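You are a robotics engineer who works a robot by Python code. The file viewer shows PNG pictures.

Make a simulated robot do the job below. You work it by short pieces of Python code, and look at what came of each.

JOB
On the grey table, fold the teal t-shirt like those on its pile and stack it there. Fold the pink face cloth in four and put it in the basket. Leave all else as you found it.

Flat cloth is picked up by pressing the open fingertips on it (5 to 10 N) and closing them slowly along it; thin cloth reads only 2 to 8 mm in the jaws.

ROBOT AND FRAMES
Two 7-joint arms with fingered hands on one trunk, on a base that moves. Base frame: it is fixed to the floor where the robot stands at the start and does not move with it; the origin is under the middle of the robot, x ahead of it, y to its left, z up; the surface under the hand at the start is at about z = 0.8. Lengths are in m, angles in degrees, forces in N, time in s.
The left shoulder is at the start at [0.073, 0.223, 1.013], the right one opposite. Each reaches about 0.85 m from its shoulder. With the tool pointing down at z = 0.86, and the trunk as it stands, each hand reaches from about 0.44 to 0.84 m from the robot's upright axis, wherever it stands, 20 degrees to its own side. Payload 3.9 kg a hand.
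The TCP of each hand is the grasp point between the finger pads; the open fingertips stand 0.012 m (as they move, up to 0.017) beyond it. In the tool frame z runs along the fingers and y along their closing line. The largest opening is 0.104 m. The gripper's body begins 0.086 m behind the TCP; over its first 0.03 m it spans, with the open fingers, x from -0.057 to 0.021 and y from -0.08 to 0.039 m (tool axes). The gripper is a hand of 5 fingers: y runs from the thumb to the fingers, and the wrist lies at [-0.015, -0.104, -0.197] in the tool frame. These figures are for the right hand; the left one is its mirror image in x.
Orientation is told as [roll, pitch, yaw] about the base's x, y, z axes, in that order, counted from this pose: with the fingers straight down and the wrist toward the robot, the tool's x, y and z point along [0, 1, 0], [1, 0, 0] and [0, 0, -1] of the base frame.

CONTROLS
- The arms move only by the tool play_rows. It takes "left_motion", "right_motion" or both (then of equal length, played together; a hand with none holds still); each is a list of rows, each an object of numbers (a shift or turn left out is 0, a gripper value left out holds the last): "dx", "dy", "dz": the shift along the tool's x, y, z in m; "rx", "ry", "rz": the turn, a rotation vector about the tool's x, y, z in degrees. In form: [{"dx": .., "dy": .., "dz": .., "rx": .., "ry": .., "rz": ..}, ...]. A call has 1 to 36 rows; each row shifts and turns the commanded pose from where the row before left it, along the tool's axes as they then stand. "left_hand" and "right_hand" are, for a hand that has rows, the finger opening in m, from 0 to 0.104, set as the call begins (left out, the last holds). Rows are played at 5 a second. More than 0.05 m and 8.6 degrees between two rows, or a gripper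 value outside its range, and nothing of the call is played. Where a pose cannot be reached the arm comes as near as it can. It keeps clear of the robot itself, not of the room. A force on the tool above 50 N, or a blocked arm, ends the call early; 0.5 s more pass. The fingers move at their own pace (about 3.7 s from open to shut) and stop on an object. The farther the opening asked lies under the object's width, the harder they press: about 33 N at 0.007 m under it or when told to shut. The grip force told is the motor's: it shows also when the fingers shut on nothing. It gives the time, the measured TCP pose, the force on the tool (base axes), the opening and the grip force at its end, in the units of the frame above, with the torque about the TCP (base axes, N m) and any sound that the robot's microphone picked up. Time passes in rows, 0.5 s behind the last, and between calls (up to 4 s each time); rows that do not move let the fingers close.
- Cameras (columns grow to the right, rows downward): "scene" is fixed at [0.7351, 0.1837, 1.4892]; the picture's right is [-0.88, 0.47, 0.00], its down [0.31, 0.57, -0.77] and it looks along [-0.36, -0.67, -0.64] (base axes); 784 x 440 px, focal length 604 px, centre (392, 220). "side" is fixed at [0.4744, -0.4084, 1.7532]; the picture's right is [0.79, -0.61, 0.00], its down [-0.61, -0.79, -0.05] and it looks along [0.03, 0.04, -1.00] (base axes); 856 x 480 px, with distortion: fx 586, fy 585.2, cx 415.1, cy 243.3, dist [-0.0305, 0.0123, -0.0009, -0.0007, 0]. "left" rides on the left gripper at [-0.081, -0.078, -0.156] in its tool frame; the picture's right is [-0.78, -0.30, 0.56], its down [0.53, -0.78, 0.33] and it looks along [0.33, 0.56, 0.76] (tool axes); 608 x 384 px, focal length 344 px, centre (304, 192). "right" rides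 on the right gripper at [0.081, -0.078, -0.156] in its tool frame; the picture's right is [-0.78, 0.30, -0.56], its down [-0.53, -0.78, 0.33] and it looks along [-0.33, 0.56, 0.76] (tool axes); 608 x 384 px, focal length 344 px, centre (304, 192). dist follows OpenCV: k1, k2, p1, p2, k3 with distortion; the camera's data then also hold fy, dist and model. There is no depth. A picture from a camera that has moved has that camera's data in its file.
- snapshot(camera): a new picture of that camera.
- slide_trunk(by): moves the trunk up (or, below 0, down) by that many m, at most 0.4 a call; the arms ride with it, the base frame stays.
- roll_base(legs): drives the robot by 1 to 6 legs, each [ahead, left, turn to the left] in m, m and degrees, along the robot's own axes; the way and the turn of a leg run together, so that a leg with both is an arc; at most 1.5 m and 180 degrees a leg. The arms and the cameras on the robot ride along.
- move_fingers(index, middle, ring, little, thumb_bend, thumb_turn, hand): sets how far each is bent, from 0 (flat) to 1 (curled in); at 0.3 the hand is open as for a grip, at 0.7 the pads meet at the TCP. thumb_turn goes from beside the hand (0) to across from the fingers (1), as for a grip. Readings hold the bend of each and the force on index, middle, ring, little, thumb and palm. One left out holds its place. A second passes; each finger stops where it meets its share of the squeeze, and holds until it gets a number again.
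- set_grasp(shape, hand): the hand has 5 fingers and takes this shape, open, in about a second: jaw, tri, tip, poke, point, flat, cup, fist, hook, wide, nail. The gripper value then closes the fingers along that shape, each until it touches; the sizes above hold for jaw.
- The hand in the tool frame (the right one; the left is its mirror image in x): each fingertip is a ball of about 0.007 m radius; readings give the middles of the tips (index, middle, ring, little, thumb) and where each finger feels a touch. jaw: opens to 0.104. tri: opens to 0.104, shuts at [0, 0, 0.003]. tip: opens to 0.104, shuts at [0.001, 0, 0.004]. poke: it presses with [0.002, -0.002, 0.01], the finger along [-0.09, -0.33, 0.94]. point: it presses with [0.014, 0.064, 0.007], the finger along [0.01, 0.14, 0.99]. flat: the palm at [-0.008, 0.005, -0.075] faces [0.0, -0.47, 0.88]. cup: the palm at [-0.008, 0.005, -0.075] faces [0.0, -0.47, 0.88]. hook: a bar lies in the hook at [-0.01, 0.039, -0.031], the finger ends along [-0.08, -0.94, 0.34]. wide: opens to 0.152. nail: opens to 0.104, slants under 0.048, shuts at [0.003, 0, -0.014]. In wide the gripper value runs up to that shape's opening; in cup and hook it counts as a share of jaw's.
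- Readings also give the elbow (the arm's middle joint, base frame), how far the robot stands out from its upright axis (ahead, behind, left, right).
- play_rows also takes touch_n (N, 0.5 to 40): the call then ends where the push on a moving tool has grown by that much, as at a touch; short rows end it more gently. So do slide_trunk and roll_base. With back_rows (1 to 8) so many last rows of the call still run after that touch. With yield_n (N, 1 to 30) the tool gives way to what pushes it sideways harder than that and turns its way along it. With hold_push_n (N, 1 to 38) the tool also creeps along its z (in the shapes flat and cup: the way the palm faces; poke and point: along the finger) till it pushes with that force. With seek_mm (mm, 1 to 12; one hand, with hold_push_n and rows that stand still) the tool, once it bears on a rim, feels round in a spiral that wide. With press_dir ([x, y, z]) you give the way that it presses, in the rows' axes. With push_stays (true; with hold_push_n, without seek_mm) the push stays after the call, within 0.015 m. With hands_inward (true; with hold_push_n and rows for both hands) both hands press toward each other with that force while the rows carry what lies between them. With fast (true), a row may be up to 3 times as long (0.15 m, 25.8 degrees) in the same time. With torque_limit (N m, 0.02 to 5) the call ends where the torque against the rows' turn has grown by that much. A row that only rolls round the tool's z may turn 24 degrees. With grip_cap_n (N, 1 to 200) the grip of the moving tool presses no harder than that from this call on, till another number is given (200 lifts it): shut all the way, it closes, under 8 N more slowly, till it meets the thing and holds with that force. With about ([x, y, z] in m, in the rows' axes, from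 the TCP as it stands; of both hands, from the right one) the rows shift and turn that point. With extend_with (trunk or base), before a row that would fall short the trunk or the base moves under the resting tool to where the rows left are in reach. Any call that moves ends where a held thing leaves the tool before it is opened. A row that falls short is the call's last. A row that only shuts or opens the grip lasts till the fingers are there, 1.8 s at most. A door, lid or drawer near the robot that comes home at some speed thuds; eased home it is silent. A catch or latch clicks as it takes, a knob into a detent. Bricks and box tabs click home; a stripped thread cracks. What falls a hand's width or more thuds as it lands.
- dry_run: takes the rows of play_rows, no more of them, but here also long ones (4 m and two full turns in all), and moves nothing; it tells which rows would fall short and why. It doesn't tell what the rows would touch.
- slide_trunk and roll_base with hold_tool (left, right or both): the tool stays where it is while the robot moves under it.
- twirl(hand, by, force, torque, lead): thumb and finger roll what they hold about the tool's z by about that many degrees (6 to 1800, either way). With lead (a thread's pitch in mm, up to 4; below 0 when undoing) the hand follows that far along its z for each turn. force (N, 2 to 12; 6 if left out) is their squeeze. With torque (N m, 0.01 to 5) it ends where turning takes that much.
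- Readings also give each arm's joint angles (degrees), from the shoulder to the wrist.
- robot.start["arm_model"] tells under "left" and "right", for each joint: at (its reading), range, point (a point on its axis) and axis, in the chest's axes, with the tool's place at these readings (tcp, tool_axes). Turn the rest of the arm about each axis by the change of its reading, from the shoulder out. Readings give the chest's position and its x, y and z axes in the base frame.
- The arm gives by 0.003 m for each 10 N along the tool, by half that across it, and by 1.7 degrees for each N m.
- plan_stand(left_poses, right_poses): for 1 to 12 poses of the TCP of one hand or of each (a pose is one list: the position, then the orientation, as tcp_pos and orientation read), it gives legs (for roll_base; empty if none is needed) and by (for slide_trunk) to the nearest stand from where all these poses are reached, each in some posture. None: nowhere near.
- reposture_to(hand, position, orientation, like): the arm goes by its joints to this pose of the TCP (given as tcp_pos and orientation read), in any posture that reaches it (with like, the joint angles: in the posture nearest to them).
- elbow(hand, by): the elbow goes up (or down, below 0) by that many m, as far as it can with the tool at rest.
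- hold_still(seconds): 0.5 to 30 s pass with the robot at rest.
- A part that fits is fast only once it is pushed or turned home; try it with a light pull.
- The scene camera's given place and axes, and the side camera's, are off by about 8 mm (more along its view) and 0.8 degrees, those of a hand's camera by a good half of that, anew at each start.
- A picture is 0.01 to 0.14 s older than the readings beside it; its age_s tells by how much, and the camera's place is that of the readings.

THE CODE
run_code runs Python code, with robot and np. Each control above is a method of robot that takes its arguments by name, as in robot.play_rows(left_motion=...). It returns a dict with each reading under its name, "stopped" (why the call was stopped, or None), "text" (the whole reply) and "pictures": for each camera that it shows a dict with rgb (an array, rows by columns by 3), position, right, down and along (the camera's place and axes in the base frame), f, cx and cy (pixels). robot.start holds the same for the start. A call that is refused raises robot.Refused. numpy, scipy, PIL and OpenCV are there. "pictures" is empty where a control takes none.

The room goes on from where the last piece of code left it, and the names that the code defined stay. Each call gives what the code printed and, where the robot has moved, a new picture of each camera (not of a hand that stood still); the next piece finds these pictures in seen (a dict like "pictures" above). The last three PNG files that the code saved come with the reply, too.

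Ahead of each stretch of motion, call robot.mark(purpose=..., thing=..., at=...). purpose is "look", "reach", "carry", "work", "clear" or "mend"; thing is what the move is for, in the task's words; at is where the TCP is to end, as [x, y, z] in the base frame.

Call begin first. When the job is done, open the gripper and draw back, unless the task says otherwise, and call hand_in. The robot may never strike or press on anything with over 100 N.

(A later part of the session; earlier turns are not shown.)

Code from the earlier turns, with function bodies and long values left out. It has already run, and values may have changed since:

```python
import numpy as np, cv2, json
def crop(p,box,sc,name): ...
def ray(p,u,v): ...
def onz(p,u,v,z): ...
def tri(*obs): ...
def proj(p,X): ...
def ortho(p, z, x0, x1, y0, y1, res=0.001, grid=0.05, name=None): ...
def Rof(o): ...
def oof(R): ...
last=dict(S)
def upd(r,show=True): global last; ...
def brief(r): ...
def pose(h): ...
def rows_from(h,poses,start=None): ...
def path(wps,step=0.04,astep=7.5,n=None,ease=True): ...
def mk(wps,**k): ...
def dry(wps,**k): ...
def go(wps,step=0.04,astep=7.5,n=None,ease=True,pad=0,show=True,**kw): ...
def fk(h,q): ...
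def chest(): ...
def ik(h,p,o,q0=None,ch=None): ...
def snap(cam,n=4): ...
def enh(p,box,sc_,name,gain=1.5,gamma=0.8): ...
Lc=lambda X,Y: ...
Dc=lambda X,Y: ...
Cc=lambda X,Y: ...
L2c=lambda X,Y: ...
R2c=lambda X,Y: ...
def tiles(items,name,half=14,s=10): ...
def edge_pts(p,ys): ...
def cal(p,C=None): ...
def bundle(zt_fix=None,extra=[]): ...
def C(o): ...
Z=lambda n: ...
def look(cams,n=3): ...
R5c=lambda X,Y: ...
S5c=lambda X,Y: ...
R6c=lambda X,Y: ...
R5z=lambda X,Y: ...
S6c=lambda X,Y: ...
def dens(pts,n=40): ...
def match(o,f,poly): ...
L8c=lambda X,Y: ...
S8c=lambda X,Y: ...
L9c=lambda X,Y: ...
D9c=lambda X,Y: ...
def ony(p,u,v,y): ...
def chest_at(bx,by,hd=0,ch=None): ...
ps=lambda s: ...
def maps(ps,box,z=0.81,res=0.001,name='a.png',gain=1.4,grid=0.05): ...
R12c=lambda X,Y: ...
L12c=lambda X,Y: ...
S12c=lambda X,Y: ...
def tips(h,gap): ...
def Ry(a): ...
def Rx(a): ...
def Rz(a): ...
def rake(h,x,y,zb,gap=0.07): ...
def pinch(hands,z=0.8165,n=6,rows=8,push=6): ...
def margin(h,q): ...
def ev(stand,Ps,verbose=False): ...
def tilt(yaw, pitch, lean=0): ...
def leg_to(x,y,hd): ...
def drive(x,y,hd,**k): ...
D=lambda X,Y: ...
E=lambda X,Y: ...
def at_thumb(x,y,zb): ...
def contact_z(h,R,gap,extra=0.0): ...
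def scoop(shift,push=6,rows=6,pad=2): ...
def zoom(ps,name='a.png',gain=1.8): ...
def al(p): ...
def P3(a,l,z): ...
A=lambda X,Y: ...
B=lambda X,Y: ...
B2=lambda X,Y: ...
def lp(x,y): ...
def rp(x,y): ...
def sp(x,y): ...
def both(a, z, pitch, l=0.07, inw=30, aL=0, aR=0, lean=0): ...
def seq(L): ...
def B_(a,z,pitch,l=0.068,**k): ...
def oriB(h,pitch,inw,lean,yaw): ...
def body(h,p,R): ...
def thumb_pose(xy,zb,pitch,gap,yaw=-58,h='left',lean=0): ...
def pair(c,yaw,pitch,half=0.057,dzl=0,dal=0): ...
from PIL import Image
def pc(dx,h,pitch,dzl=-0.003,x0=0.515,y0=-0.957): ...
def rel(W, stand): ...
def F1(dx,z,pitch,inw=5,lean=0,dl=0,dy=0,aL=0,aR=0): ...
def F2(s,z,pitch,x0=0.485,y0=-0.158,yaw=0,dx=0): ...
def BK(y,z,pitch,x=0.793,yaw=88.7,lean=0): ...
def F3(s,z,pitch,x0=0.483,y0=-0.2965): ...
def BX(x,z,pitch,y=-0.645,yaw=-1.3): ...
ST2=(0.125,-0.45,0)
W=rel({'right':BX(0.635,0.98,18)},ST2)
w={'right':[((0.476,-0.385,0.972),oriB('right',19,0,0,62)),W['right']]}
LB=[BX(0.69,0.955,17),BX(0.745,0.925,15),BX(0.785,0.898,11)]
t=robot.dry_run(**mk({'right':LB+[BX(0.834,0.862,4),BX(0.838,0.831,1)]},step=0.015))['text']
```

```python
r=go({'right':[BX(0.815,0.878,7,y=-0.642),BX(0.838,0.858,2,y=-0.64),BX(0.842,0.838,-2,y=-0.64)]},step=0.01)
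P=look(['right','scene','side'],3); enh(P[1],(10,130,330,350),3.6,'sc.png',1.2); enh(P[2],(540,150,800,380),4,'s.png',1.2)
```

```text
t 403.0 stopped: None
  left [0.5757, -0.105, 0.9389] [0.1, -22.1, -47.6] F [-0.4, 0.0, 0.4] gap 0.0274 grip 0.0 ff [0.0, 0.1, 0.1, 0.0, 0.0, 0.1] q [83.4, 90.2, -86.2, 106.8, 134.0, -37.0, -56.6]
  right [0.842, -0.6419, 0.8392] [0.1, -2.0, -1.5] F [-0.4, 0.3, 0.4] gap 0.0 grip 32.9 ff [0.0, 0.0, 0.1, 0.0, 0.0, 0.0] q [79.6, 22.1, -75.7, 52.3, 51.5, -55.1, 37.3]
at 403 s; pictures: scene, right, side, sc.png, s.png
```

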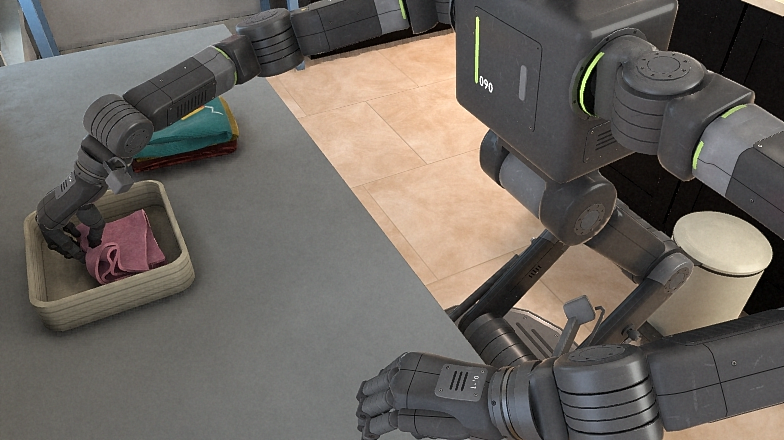

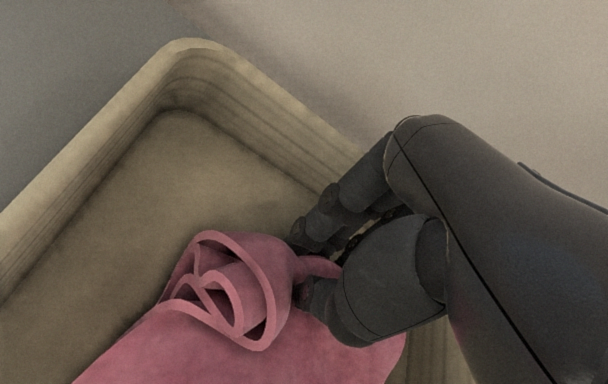

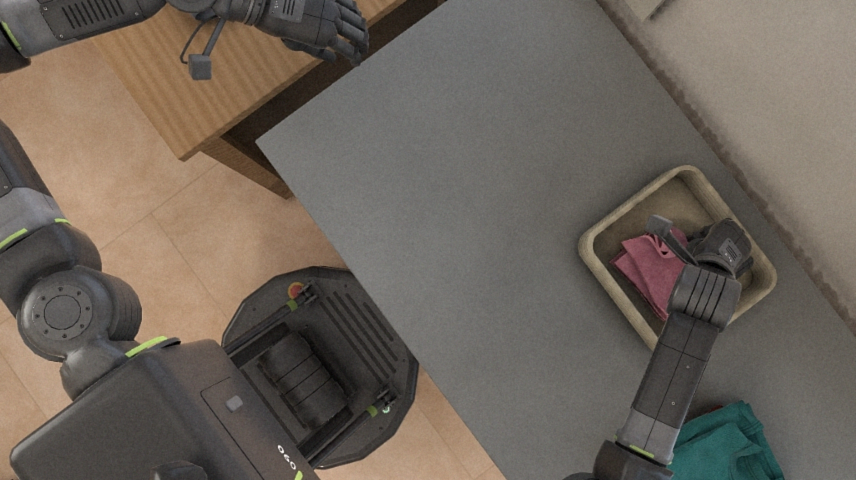

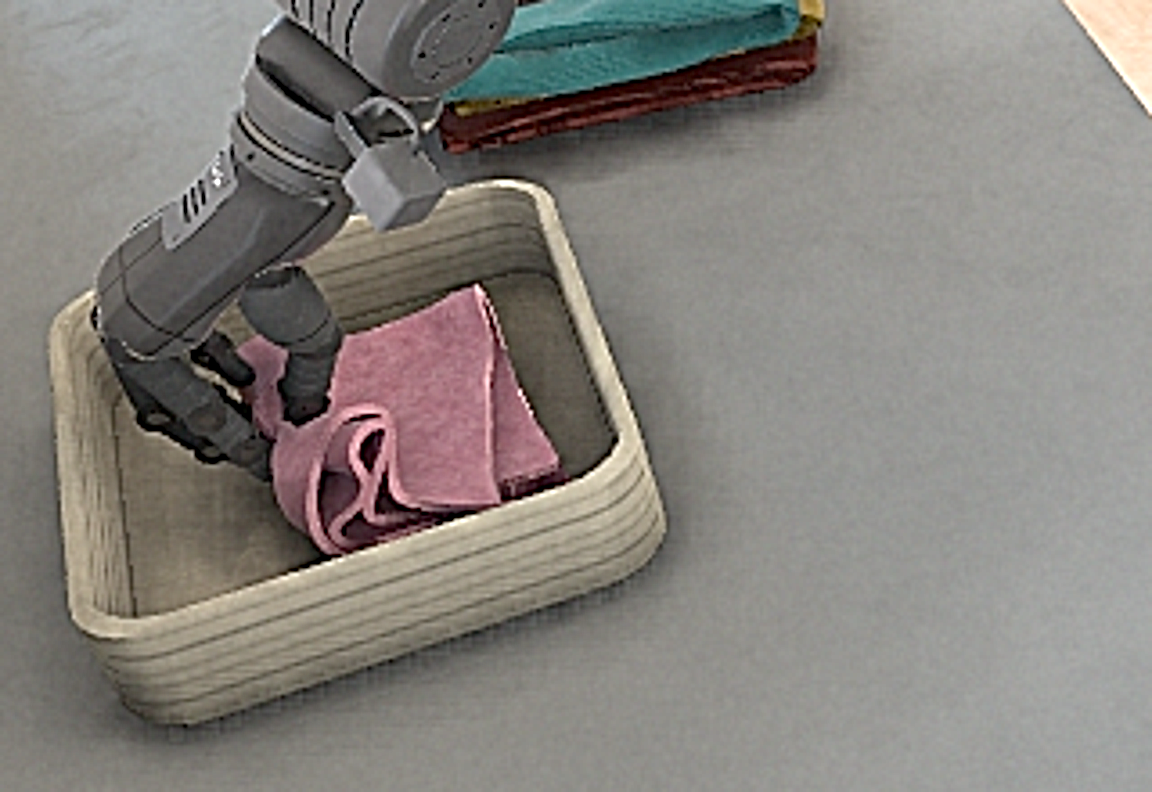

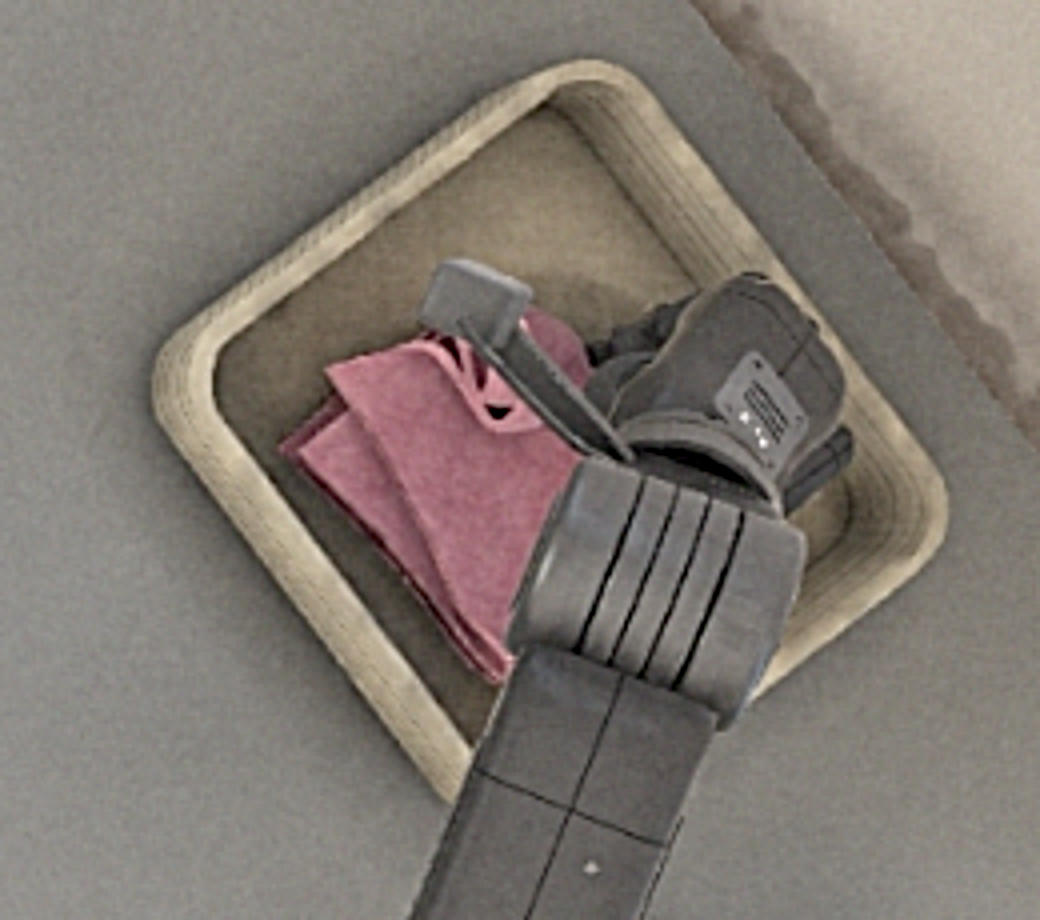

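```python
robot.mark(purpose='clear',thing='pink face cloth',at=[0.84,-0.64,0.95])
r=go({'right':[BX(0.839,0.835,-3,y=-0.64)]},step=0.004,pad=5,right_hand=0.036)
P=look(['right','scene','side'],3); enh(P[1],(10,130,330,350),3.6,'sc.png',1.2); enh(P[2],(540,150,800,380),4,'s.png',1.2)
```

```text
t 405.0 stopped: None
  left [0.5757, -0.1051, 0.9389] [0.1, -22.1, -47.6] F [-0.3, -0.1, 0.4] gap 0.0274 grip 0.0 ff [0.0, 0.0, 0.0, 0.1, 0.1, 0.0] q [83.4, 90.2, -86.2, 106.7, 133.9, -37.0, -56.6]
  right [0.8393, -0.6404, 0.8342] [-0.1, -2.9, -1.4] F [0.3, 0.2, 0.7] gap 0.0239 grip 2.8 ff [0.0, 0.0, 0.0, 0.0, 0.0, 0.0] q [78.8, 22.9, -76.0, 54.4, 49.7, -54.4, 39.3]
at 405 s; pictures: scene, right, side, sc.png, s.png
```

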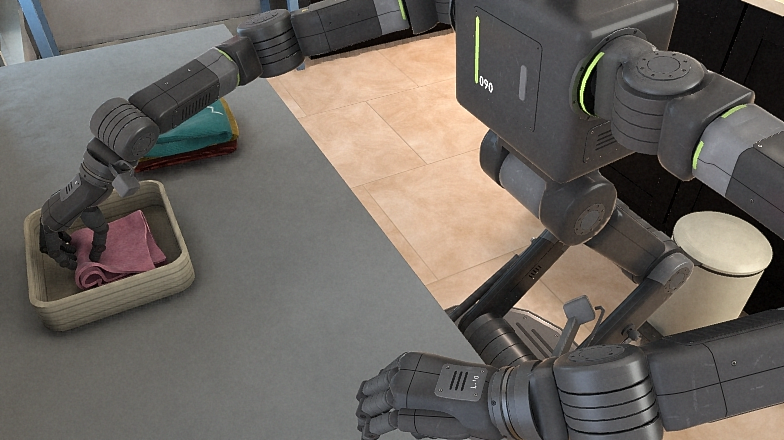

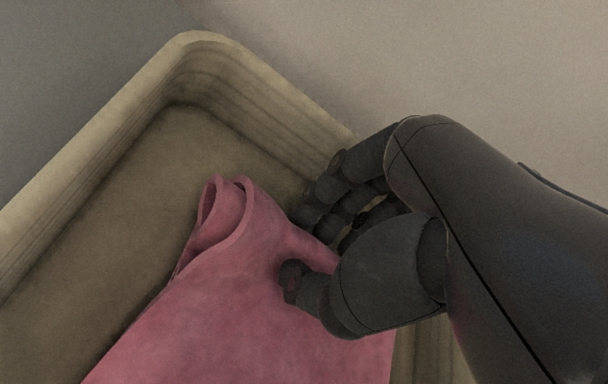

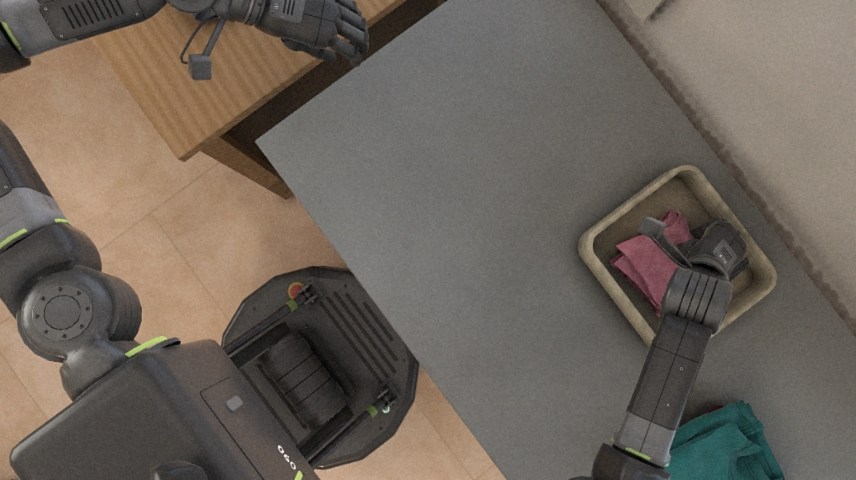

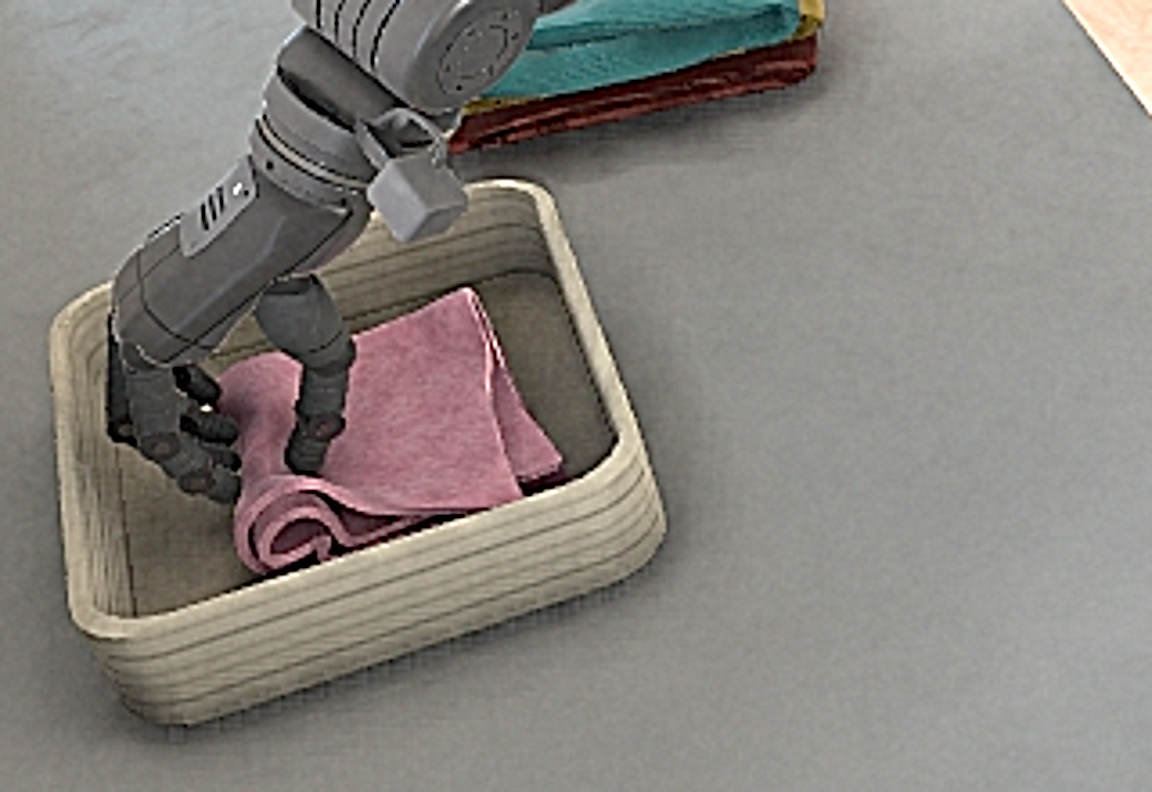

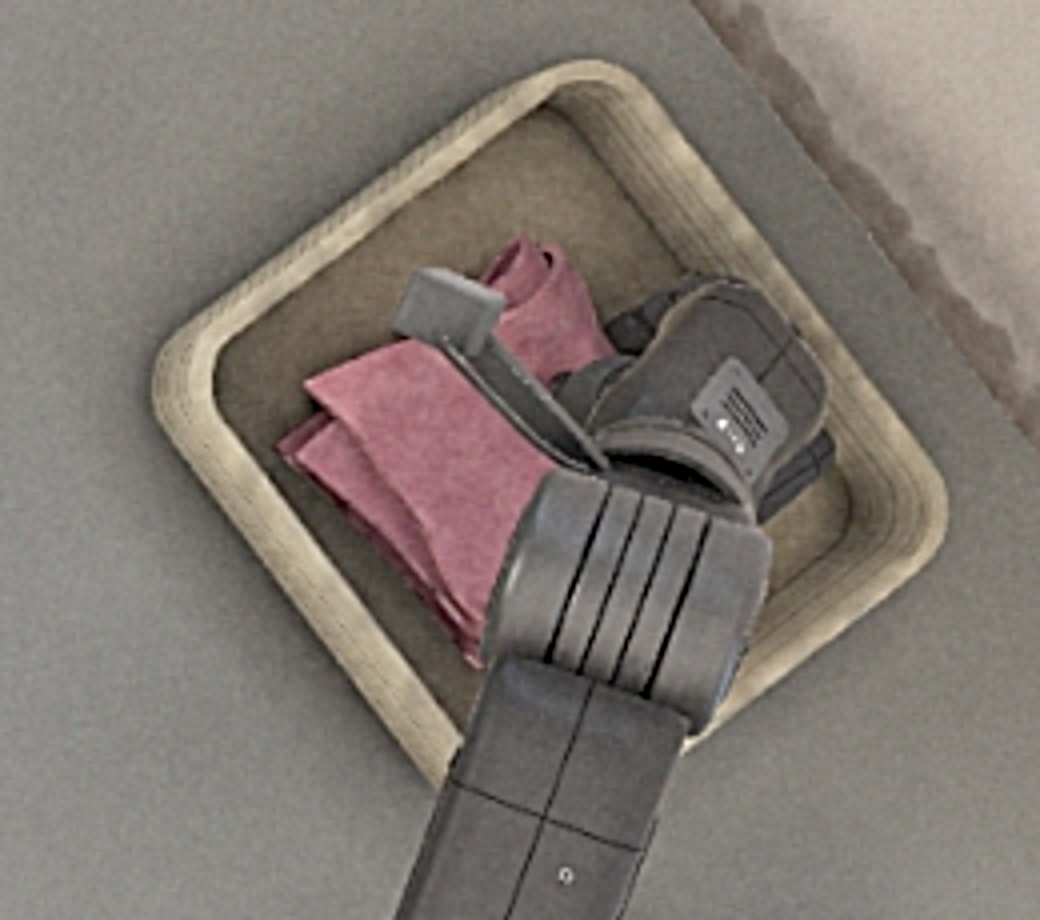

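```python
W=[BX(0.844,0.85,-1,y=-0.64),BX(0.853,0.875,0,y=-0.64),BX(0.85,0.915,0,y=-0.64),BX(0.78,0.96,0,y=-0.64)]
t=robot.dry_run(**mk({'right':W},step=0.012))['text']; print(t[:200])
if t.startswith('every'):
    r=go({'right':W},step=0.014,right_hand=0.042)
    P=look(['right','scene','side'],3); enh(P[1],(10,130,330,350),3.6,'sc.png',1.2); enh(P[2],(540,150,800,380),4,'s.png',1.2)
    maps([P[0],P[1],P[2]],(0.67,0.93,-0.78,-0.52),z=0.82,res=0.0005,name='b.png',gain=1.6)
```

```text
every row is in reach
right fingertips at the last pose, as now bent (base frame): [[0.801, -0.634, 0.956], [0.799, -0.651, 0.957], [0.796, -0.668, 0.96], [0.798, -0.683, 0.972], [0.767, -0.639, 0.958
t 407.9 stopped: None
  left [0.5754, -0.1052, 0.939] [0.1, -22.1, -47.6] F [-0.3, -0.2, -0.1] gap 0.0274 grip 0.1 ff [0.0, 0.0, 0.0, 0.1, 0.0, 0.0] q [83.3, 90.1, -86.3, 106.6, 134.1, -37.0, -56.8]
  right [0.7796, -0.64, 0.9599] [0.0, -0.3, -1.4] F [-0.3, 0.0, -0.1] gap 0.0406 grip 0.1 ff [0.0, 0.1, 0.0, 0.2, 0.1, 0.1] q [88.9, 32.5, -74.3, 76.1, 56.6, -73.6, 44.4]
at 408 s; pictures: scene, right, side, sc.png, s.png, b.png
```

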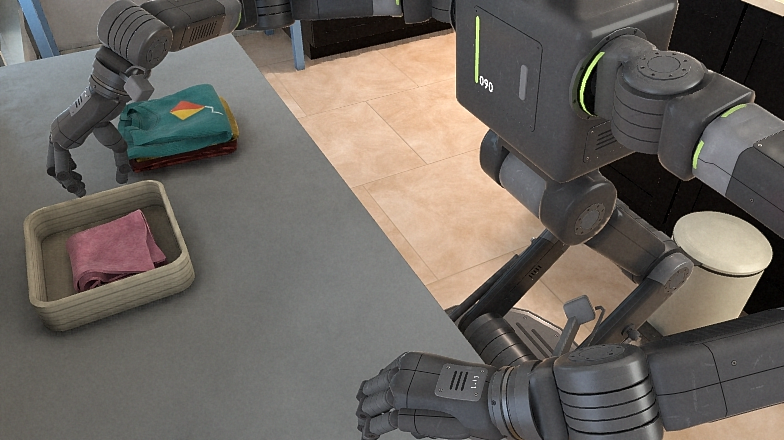

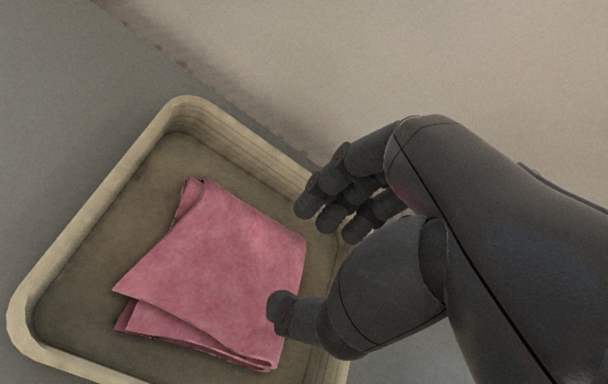

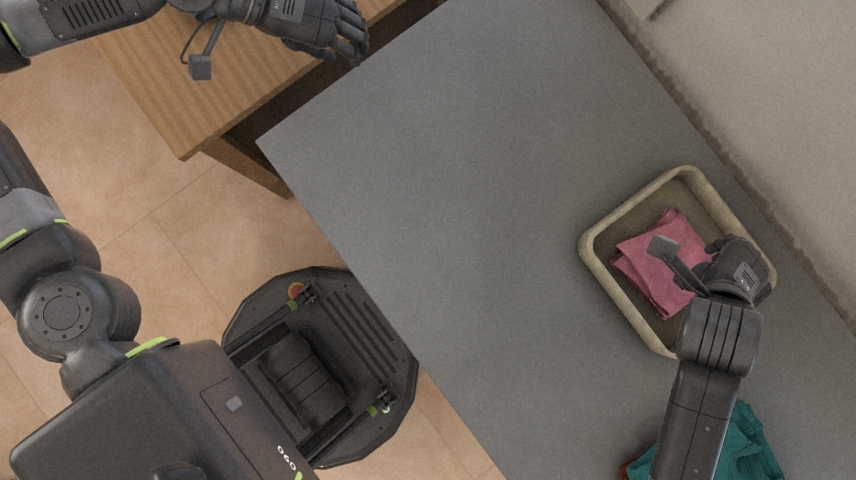

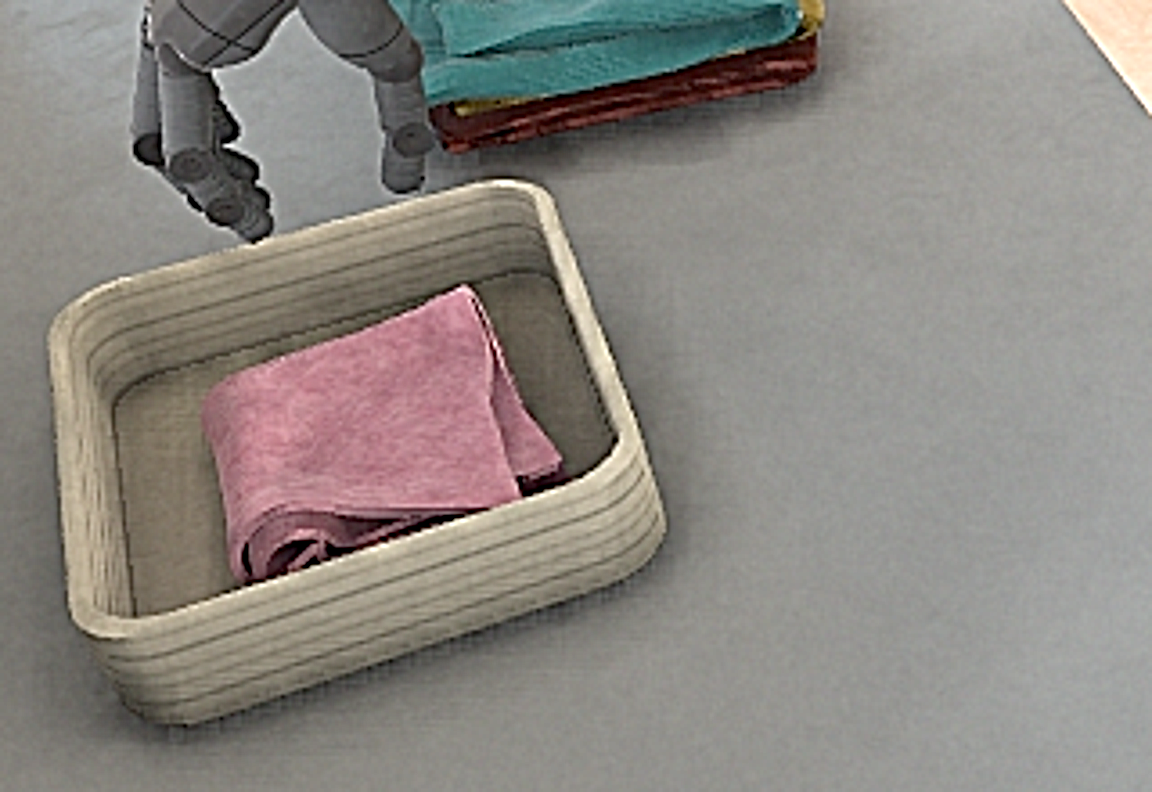

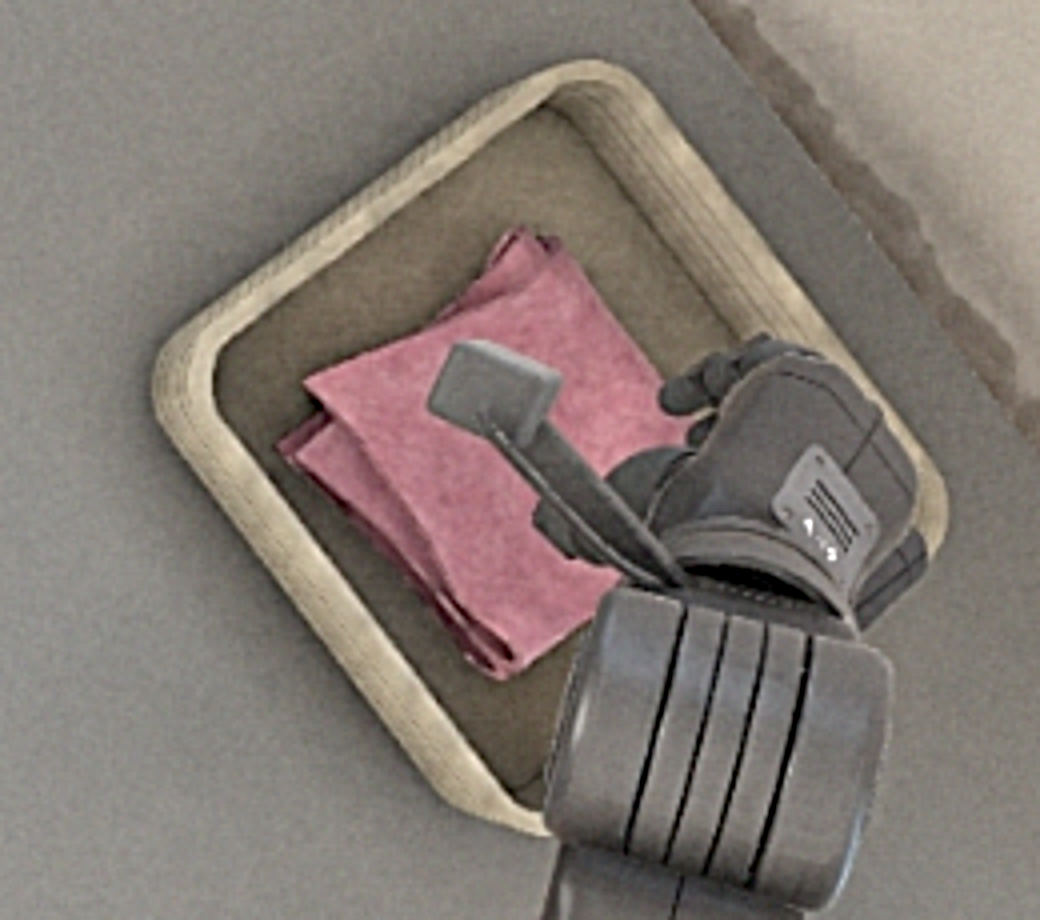

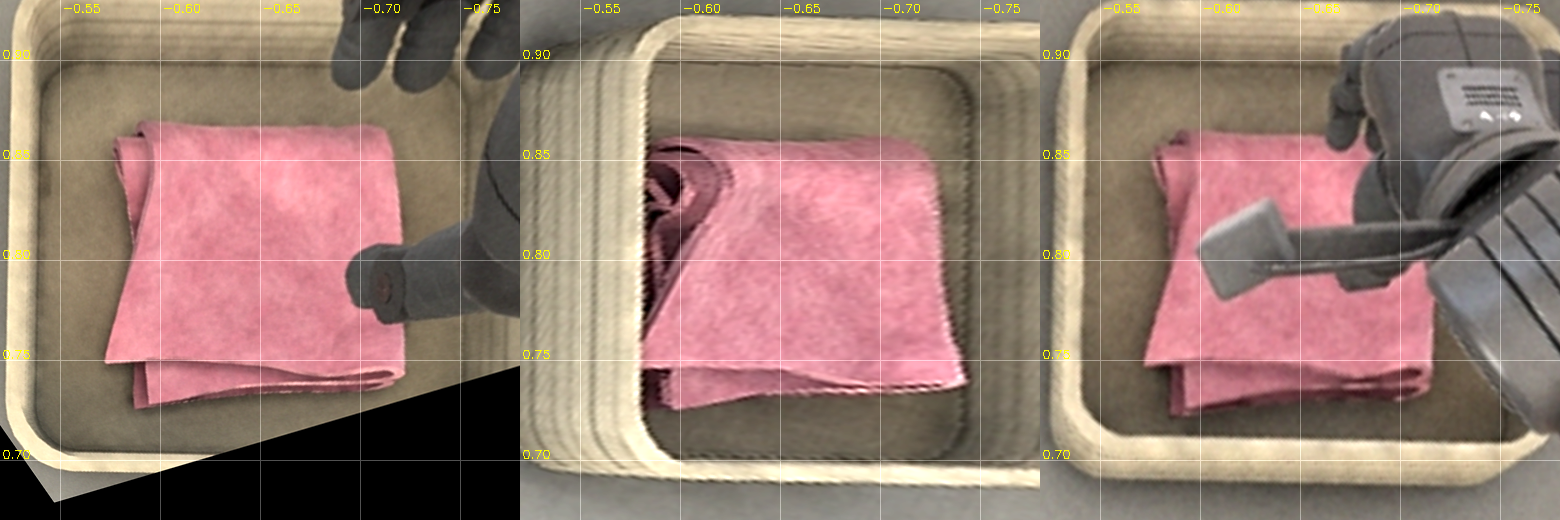

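```python
P=look(['right','scene','side'],10)
enh(P[1],(60,195,180,305),9,'sc.png',1.5); enh(P[0],(100,160,320,384),5,'r.png',1.5)
enh(P[2],(600,190,730,330),7,'s.png',1.5)
```

```text
at 408 s; pictures: sc.png, r.png, s.png
```

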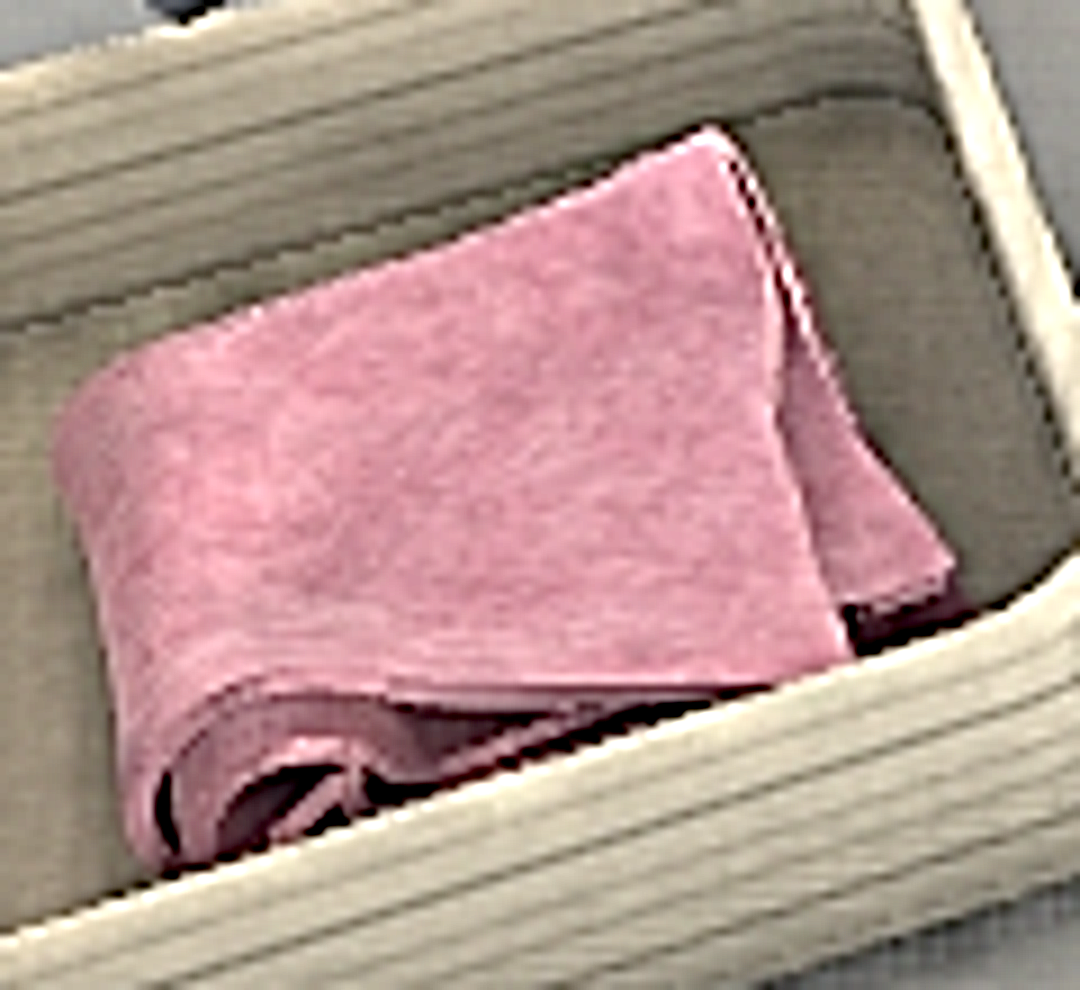

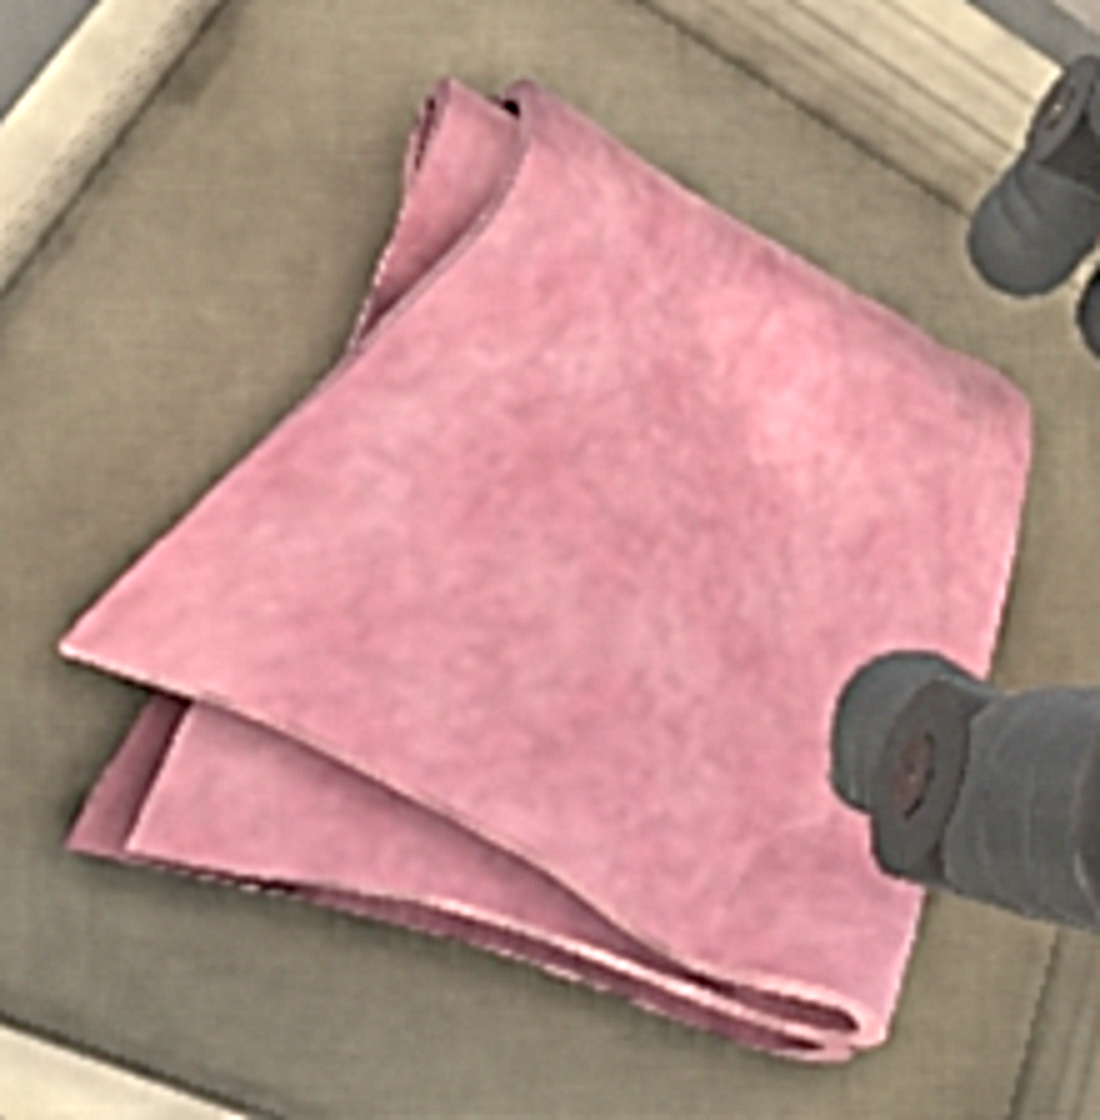

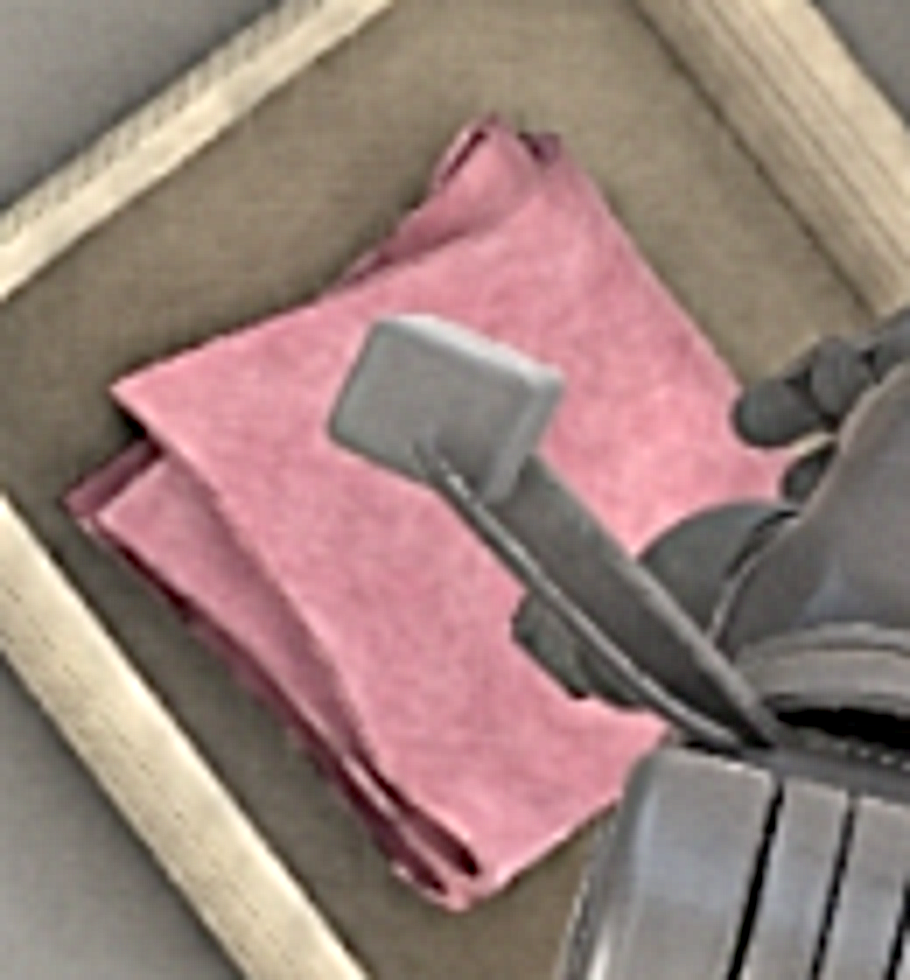

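```python
cr,cs,cd=[cal(p) for p in P]
S=lambda u,v:(cs,60+u/9,195+v/9); Rr=lambda u,v:(cr,100+u/5,160+v/5); D=lambda u,v:(cd,600+u/7,190+v/7)
print('top corner',tri(Rr(62,650),D(112,392)))
print('2nd corner',tri(Rr(128,852),S(950,570),D(100,520)))
print('bottom corner',tri(Rr(70,848),D(66,498)))
print('right tail',tri(Rr(880,1030),S(712,130),D(475,895)))
# top layer's left edge as a curve: match by epipolar distance
er=[(528,110),(522,160),(500,205),(460,250),(400,305),(340,370),(260,450)]
es=np.array([(158,800),(170,750),(205,705),(260,680),(330,680),(420,688),(520,690),(640,690),(760,682)])
tt=np.linspace(0,len(es)-1,200); E=np.c_[np.interp(tt,range(len(es)),es[:,0]),np.interp(tt,range(len(es)),es[:,1])]
for e in er:
    c=[tri(Rr(*e),S(*q)) for q in E]; b=min(c,key=lambda z:z[1][0]); print(b[0].round(3),b[1])
print('floor',tri((cr,168,131),(cd,677,176))) 
```

```text
top corner (array([ 0.7485, -0.5739,  0.8171]), [0.0008, 0.0008])
2nd corner (array([ 0.7269, -0.5953,  0.819 ]), [0.0009, 0.0008, 0.0])
bottom corner (array([ 0.7266, -0.5889,  0.8084]), [0.0003, 0.0003])
right tail (array([ 0.7382, -0.7088,  0.8415]), [0.0029, 0.0008, 0.0034])
[ 0.852 -0.591  0.838] [0.0019, 0.0019]
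[ 0.843 -0.594  0.842] [0.0, 0.0]
[ 0.833 -0.594  0.844] [0.0001, 0.0001]
[ 0.823 -0.592  0.841] [0.0, 0.0]
[ 0.812 -0.589  0.837] [0.0, 0.0]
[ 0.8   -0.586  0.833] [0.0001, 0.0001]
[ 0.784 -0.582  0.829] [0.0001, 0.0001]
floor (array([ 0.8925, -0.5441,  0.8209]), [0.0038, 0.0038])
at 408 s; pictures: none, as the robot has not moved
```

```python
W={'right':[((0.64,-0.70,1.0),Rof((0,-4,-5))),((0.53,-0.80,1.01),Rof((0,-6,-10)))]}
t=robot.dry_run(**mk(W,step=0.025))['text']; print(t[:200])
if t.startswith('every'):
    robot.mark(purpose='clear',thing='basket',at=[0.53,-0.80,1.01])
    r=go(W,step=0.028,right_hand=0.08)
    P=look(['right','scene','side'],8)
    enh(P[1],(90,60,270,190),6,'sc.png',1.3); enh(P[2],(560,150,800,480),3,'s.png',1.3)
```

```text
every row is in reach
right fingertips at the last pose, as now bent (base frame): [[0.56, -0.8, 1.01], [0.557, -0.816, 1.01], [0.554, -0.833, 1.014], [0.553, -0.848, 1.026], [0.503, -0.796, 1.005]]
t 411.2 stopped: None
  left [0.5746, -0.1058, 0.9397] [0.2, -22.1, -47.6] F [-0.4, -0.8, 0.1] gap 0.0274 grip 0.0 ff [0.0, 0.0, 0.0, 0.0, 0.0, 0.0] q [83.3, 90.1, -86.3, 106.6, 134.1, -37.0, -56.8]
  right [0.5309, -0.8005, 1.0111] [-0.3, -5.9, -9.7] F [-0.3, 0.1, 0.5] gap 0.0808 grip 0.0 ff [0.0, 0.1, 0.0, 0.0, 0.0, 0.0] q [85.6, 85.4, -64.3, 133.0, 64.9, -79.2, 57.3]
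at 411 s; pictures: scene, right, side, sc.png, s.png
```

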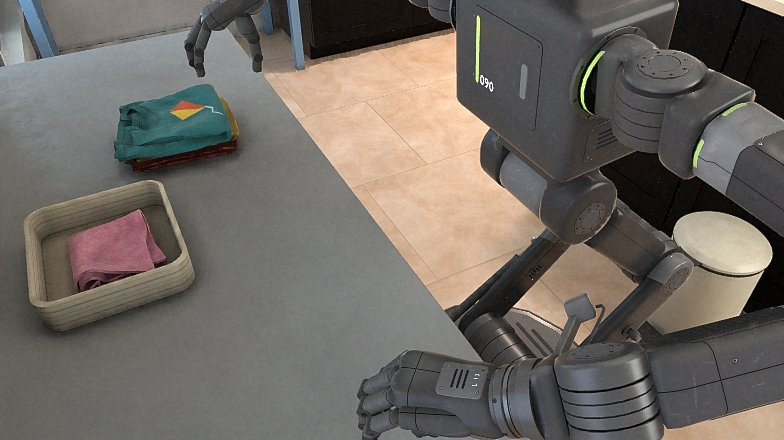

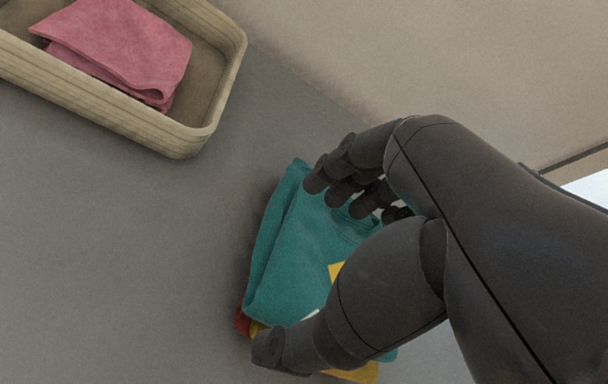

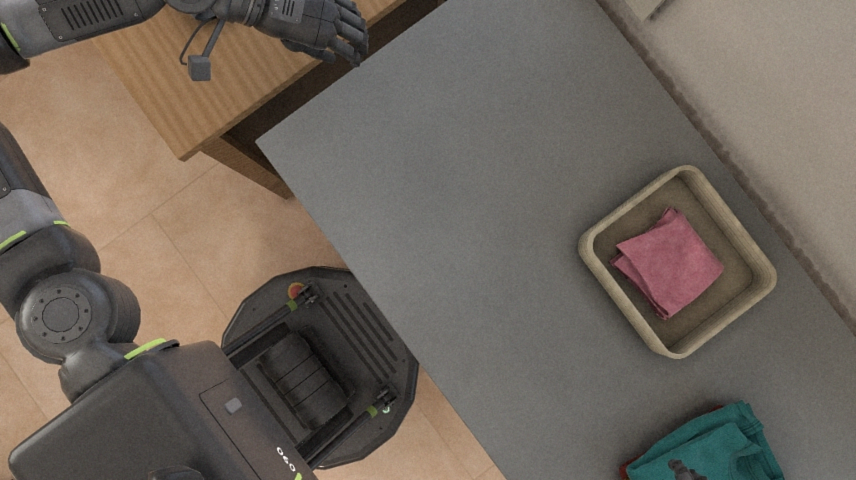

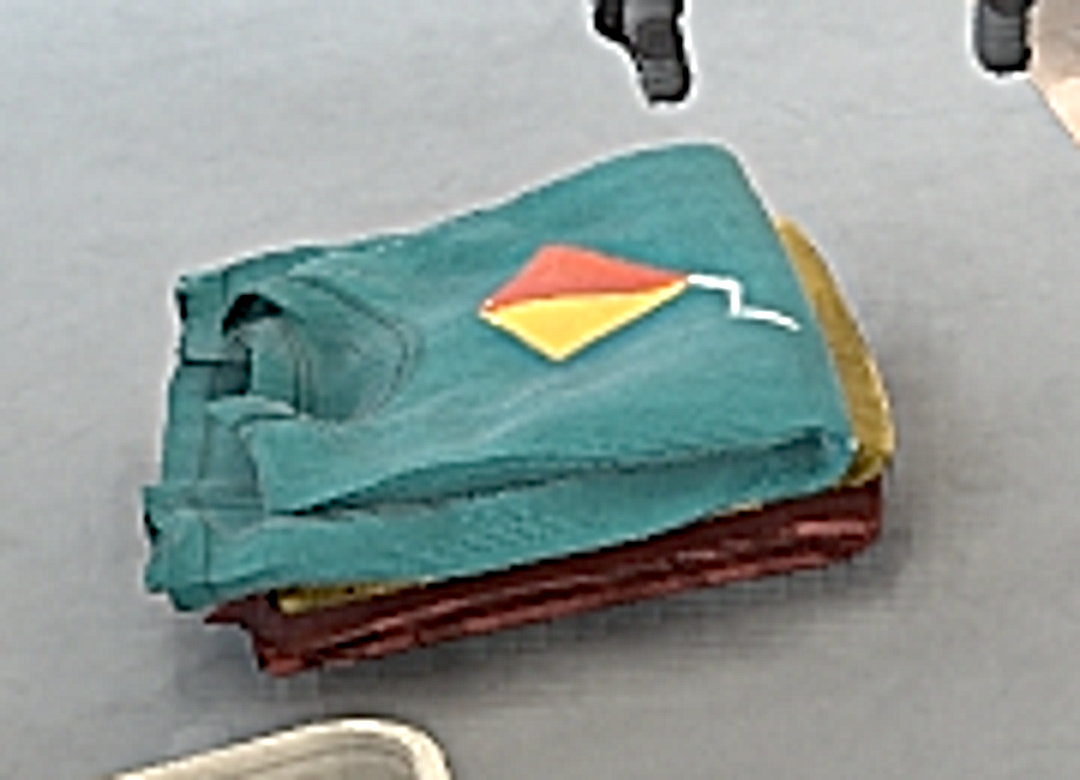

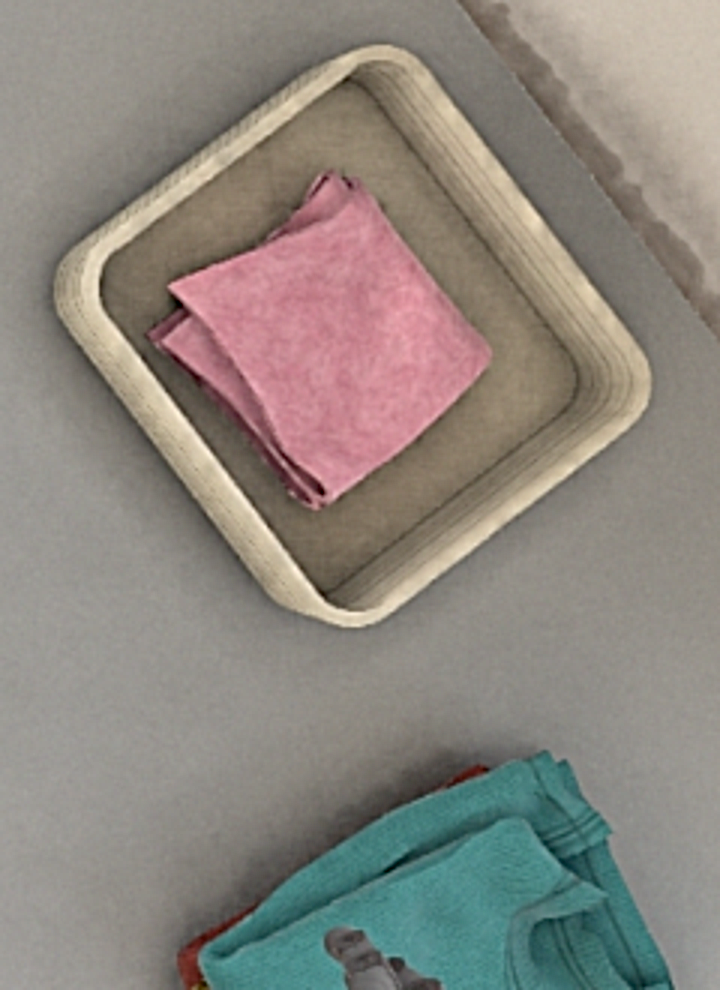

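```python
A=robot.start['pictures']
o=[]
for c,p in (('scene',P[1]),('side',P[2])):
    a=A[c]['rgb'].astype(float); b=p['rgb'].astype(float); b*=np.median(a)/np.median(b)
    o.append(np.clip(np.hstack([0.5*(a+b),np.abs(a-b)*3]),0,255).astype(np.uint8))
Image.fromarray(o[0]).save('a.png'); Image.fromarray(o[1]).save('b.png')
```

```text
at 411 s; pictures: a.png, b.png
```

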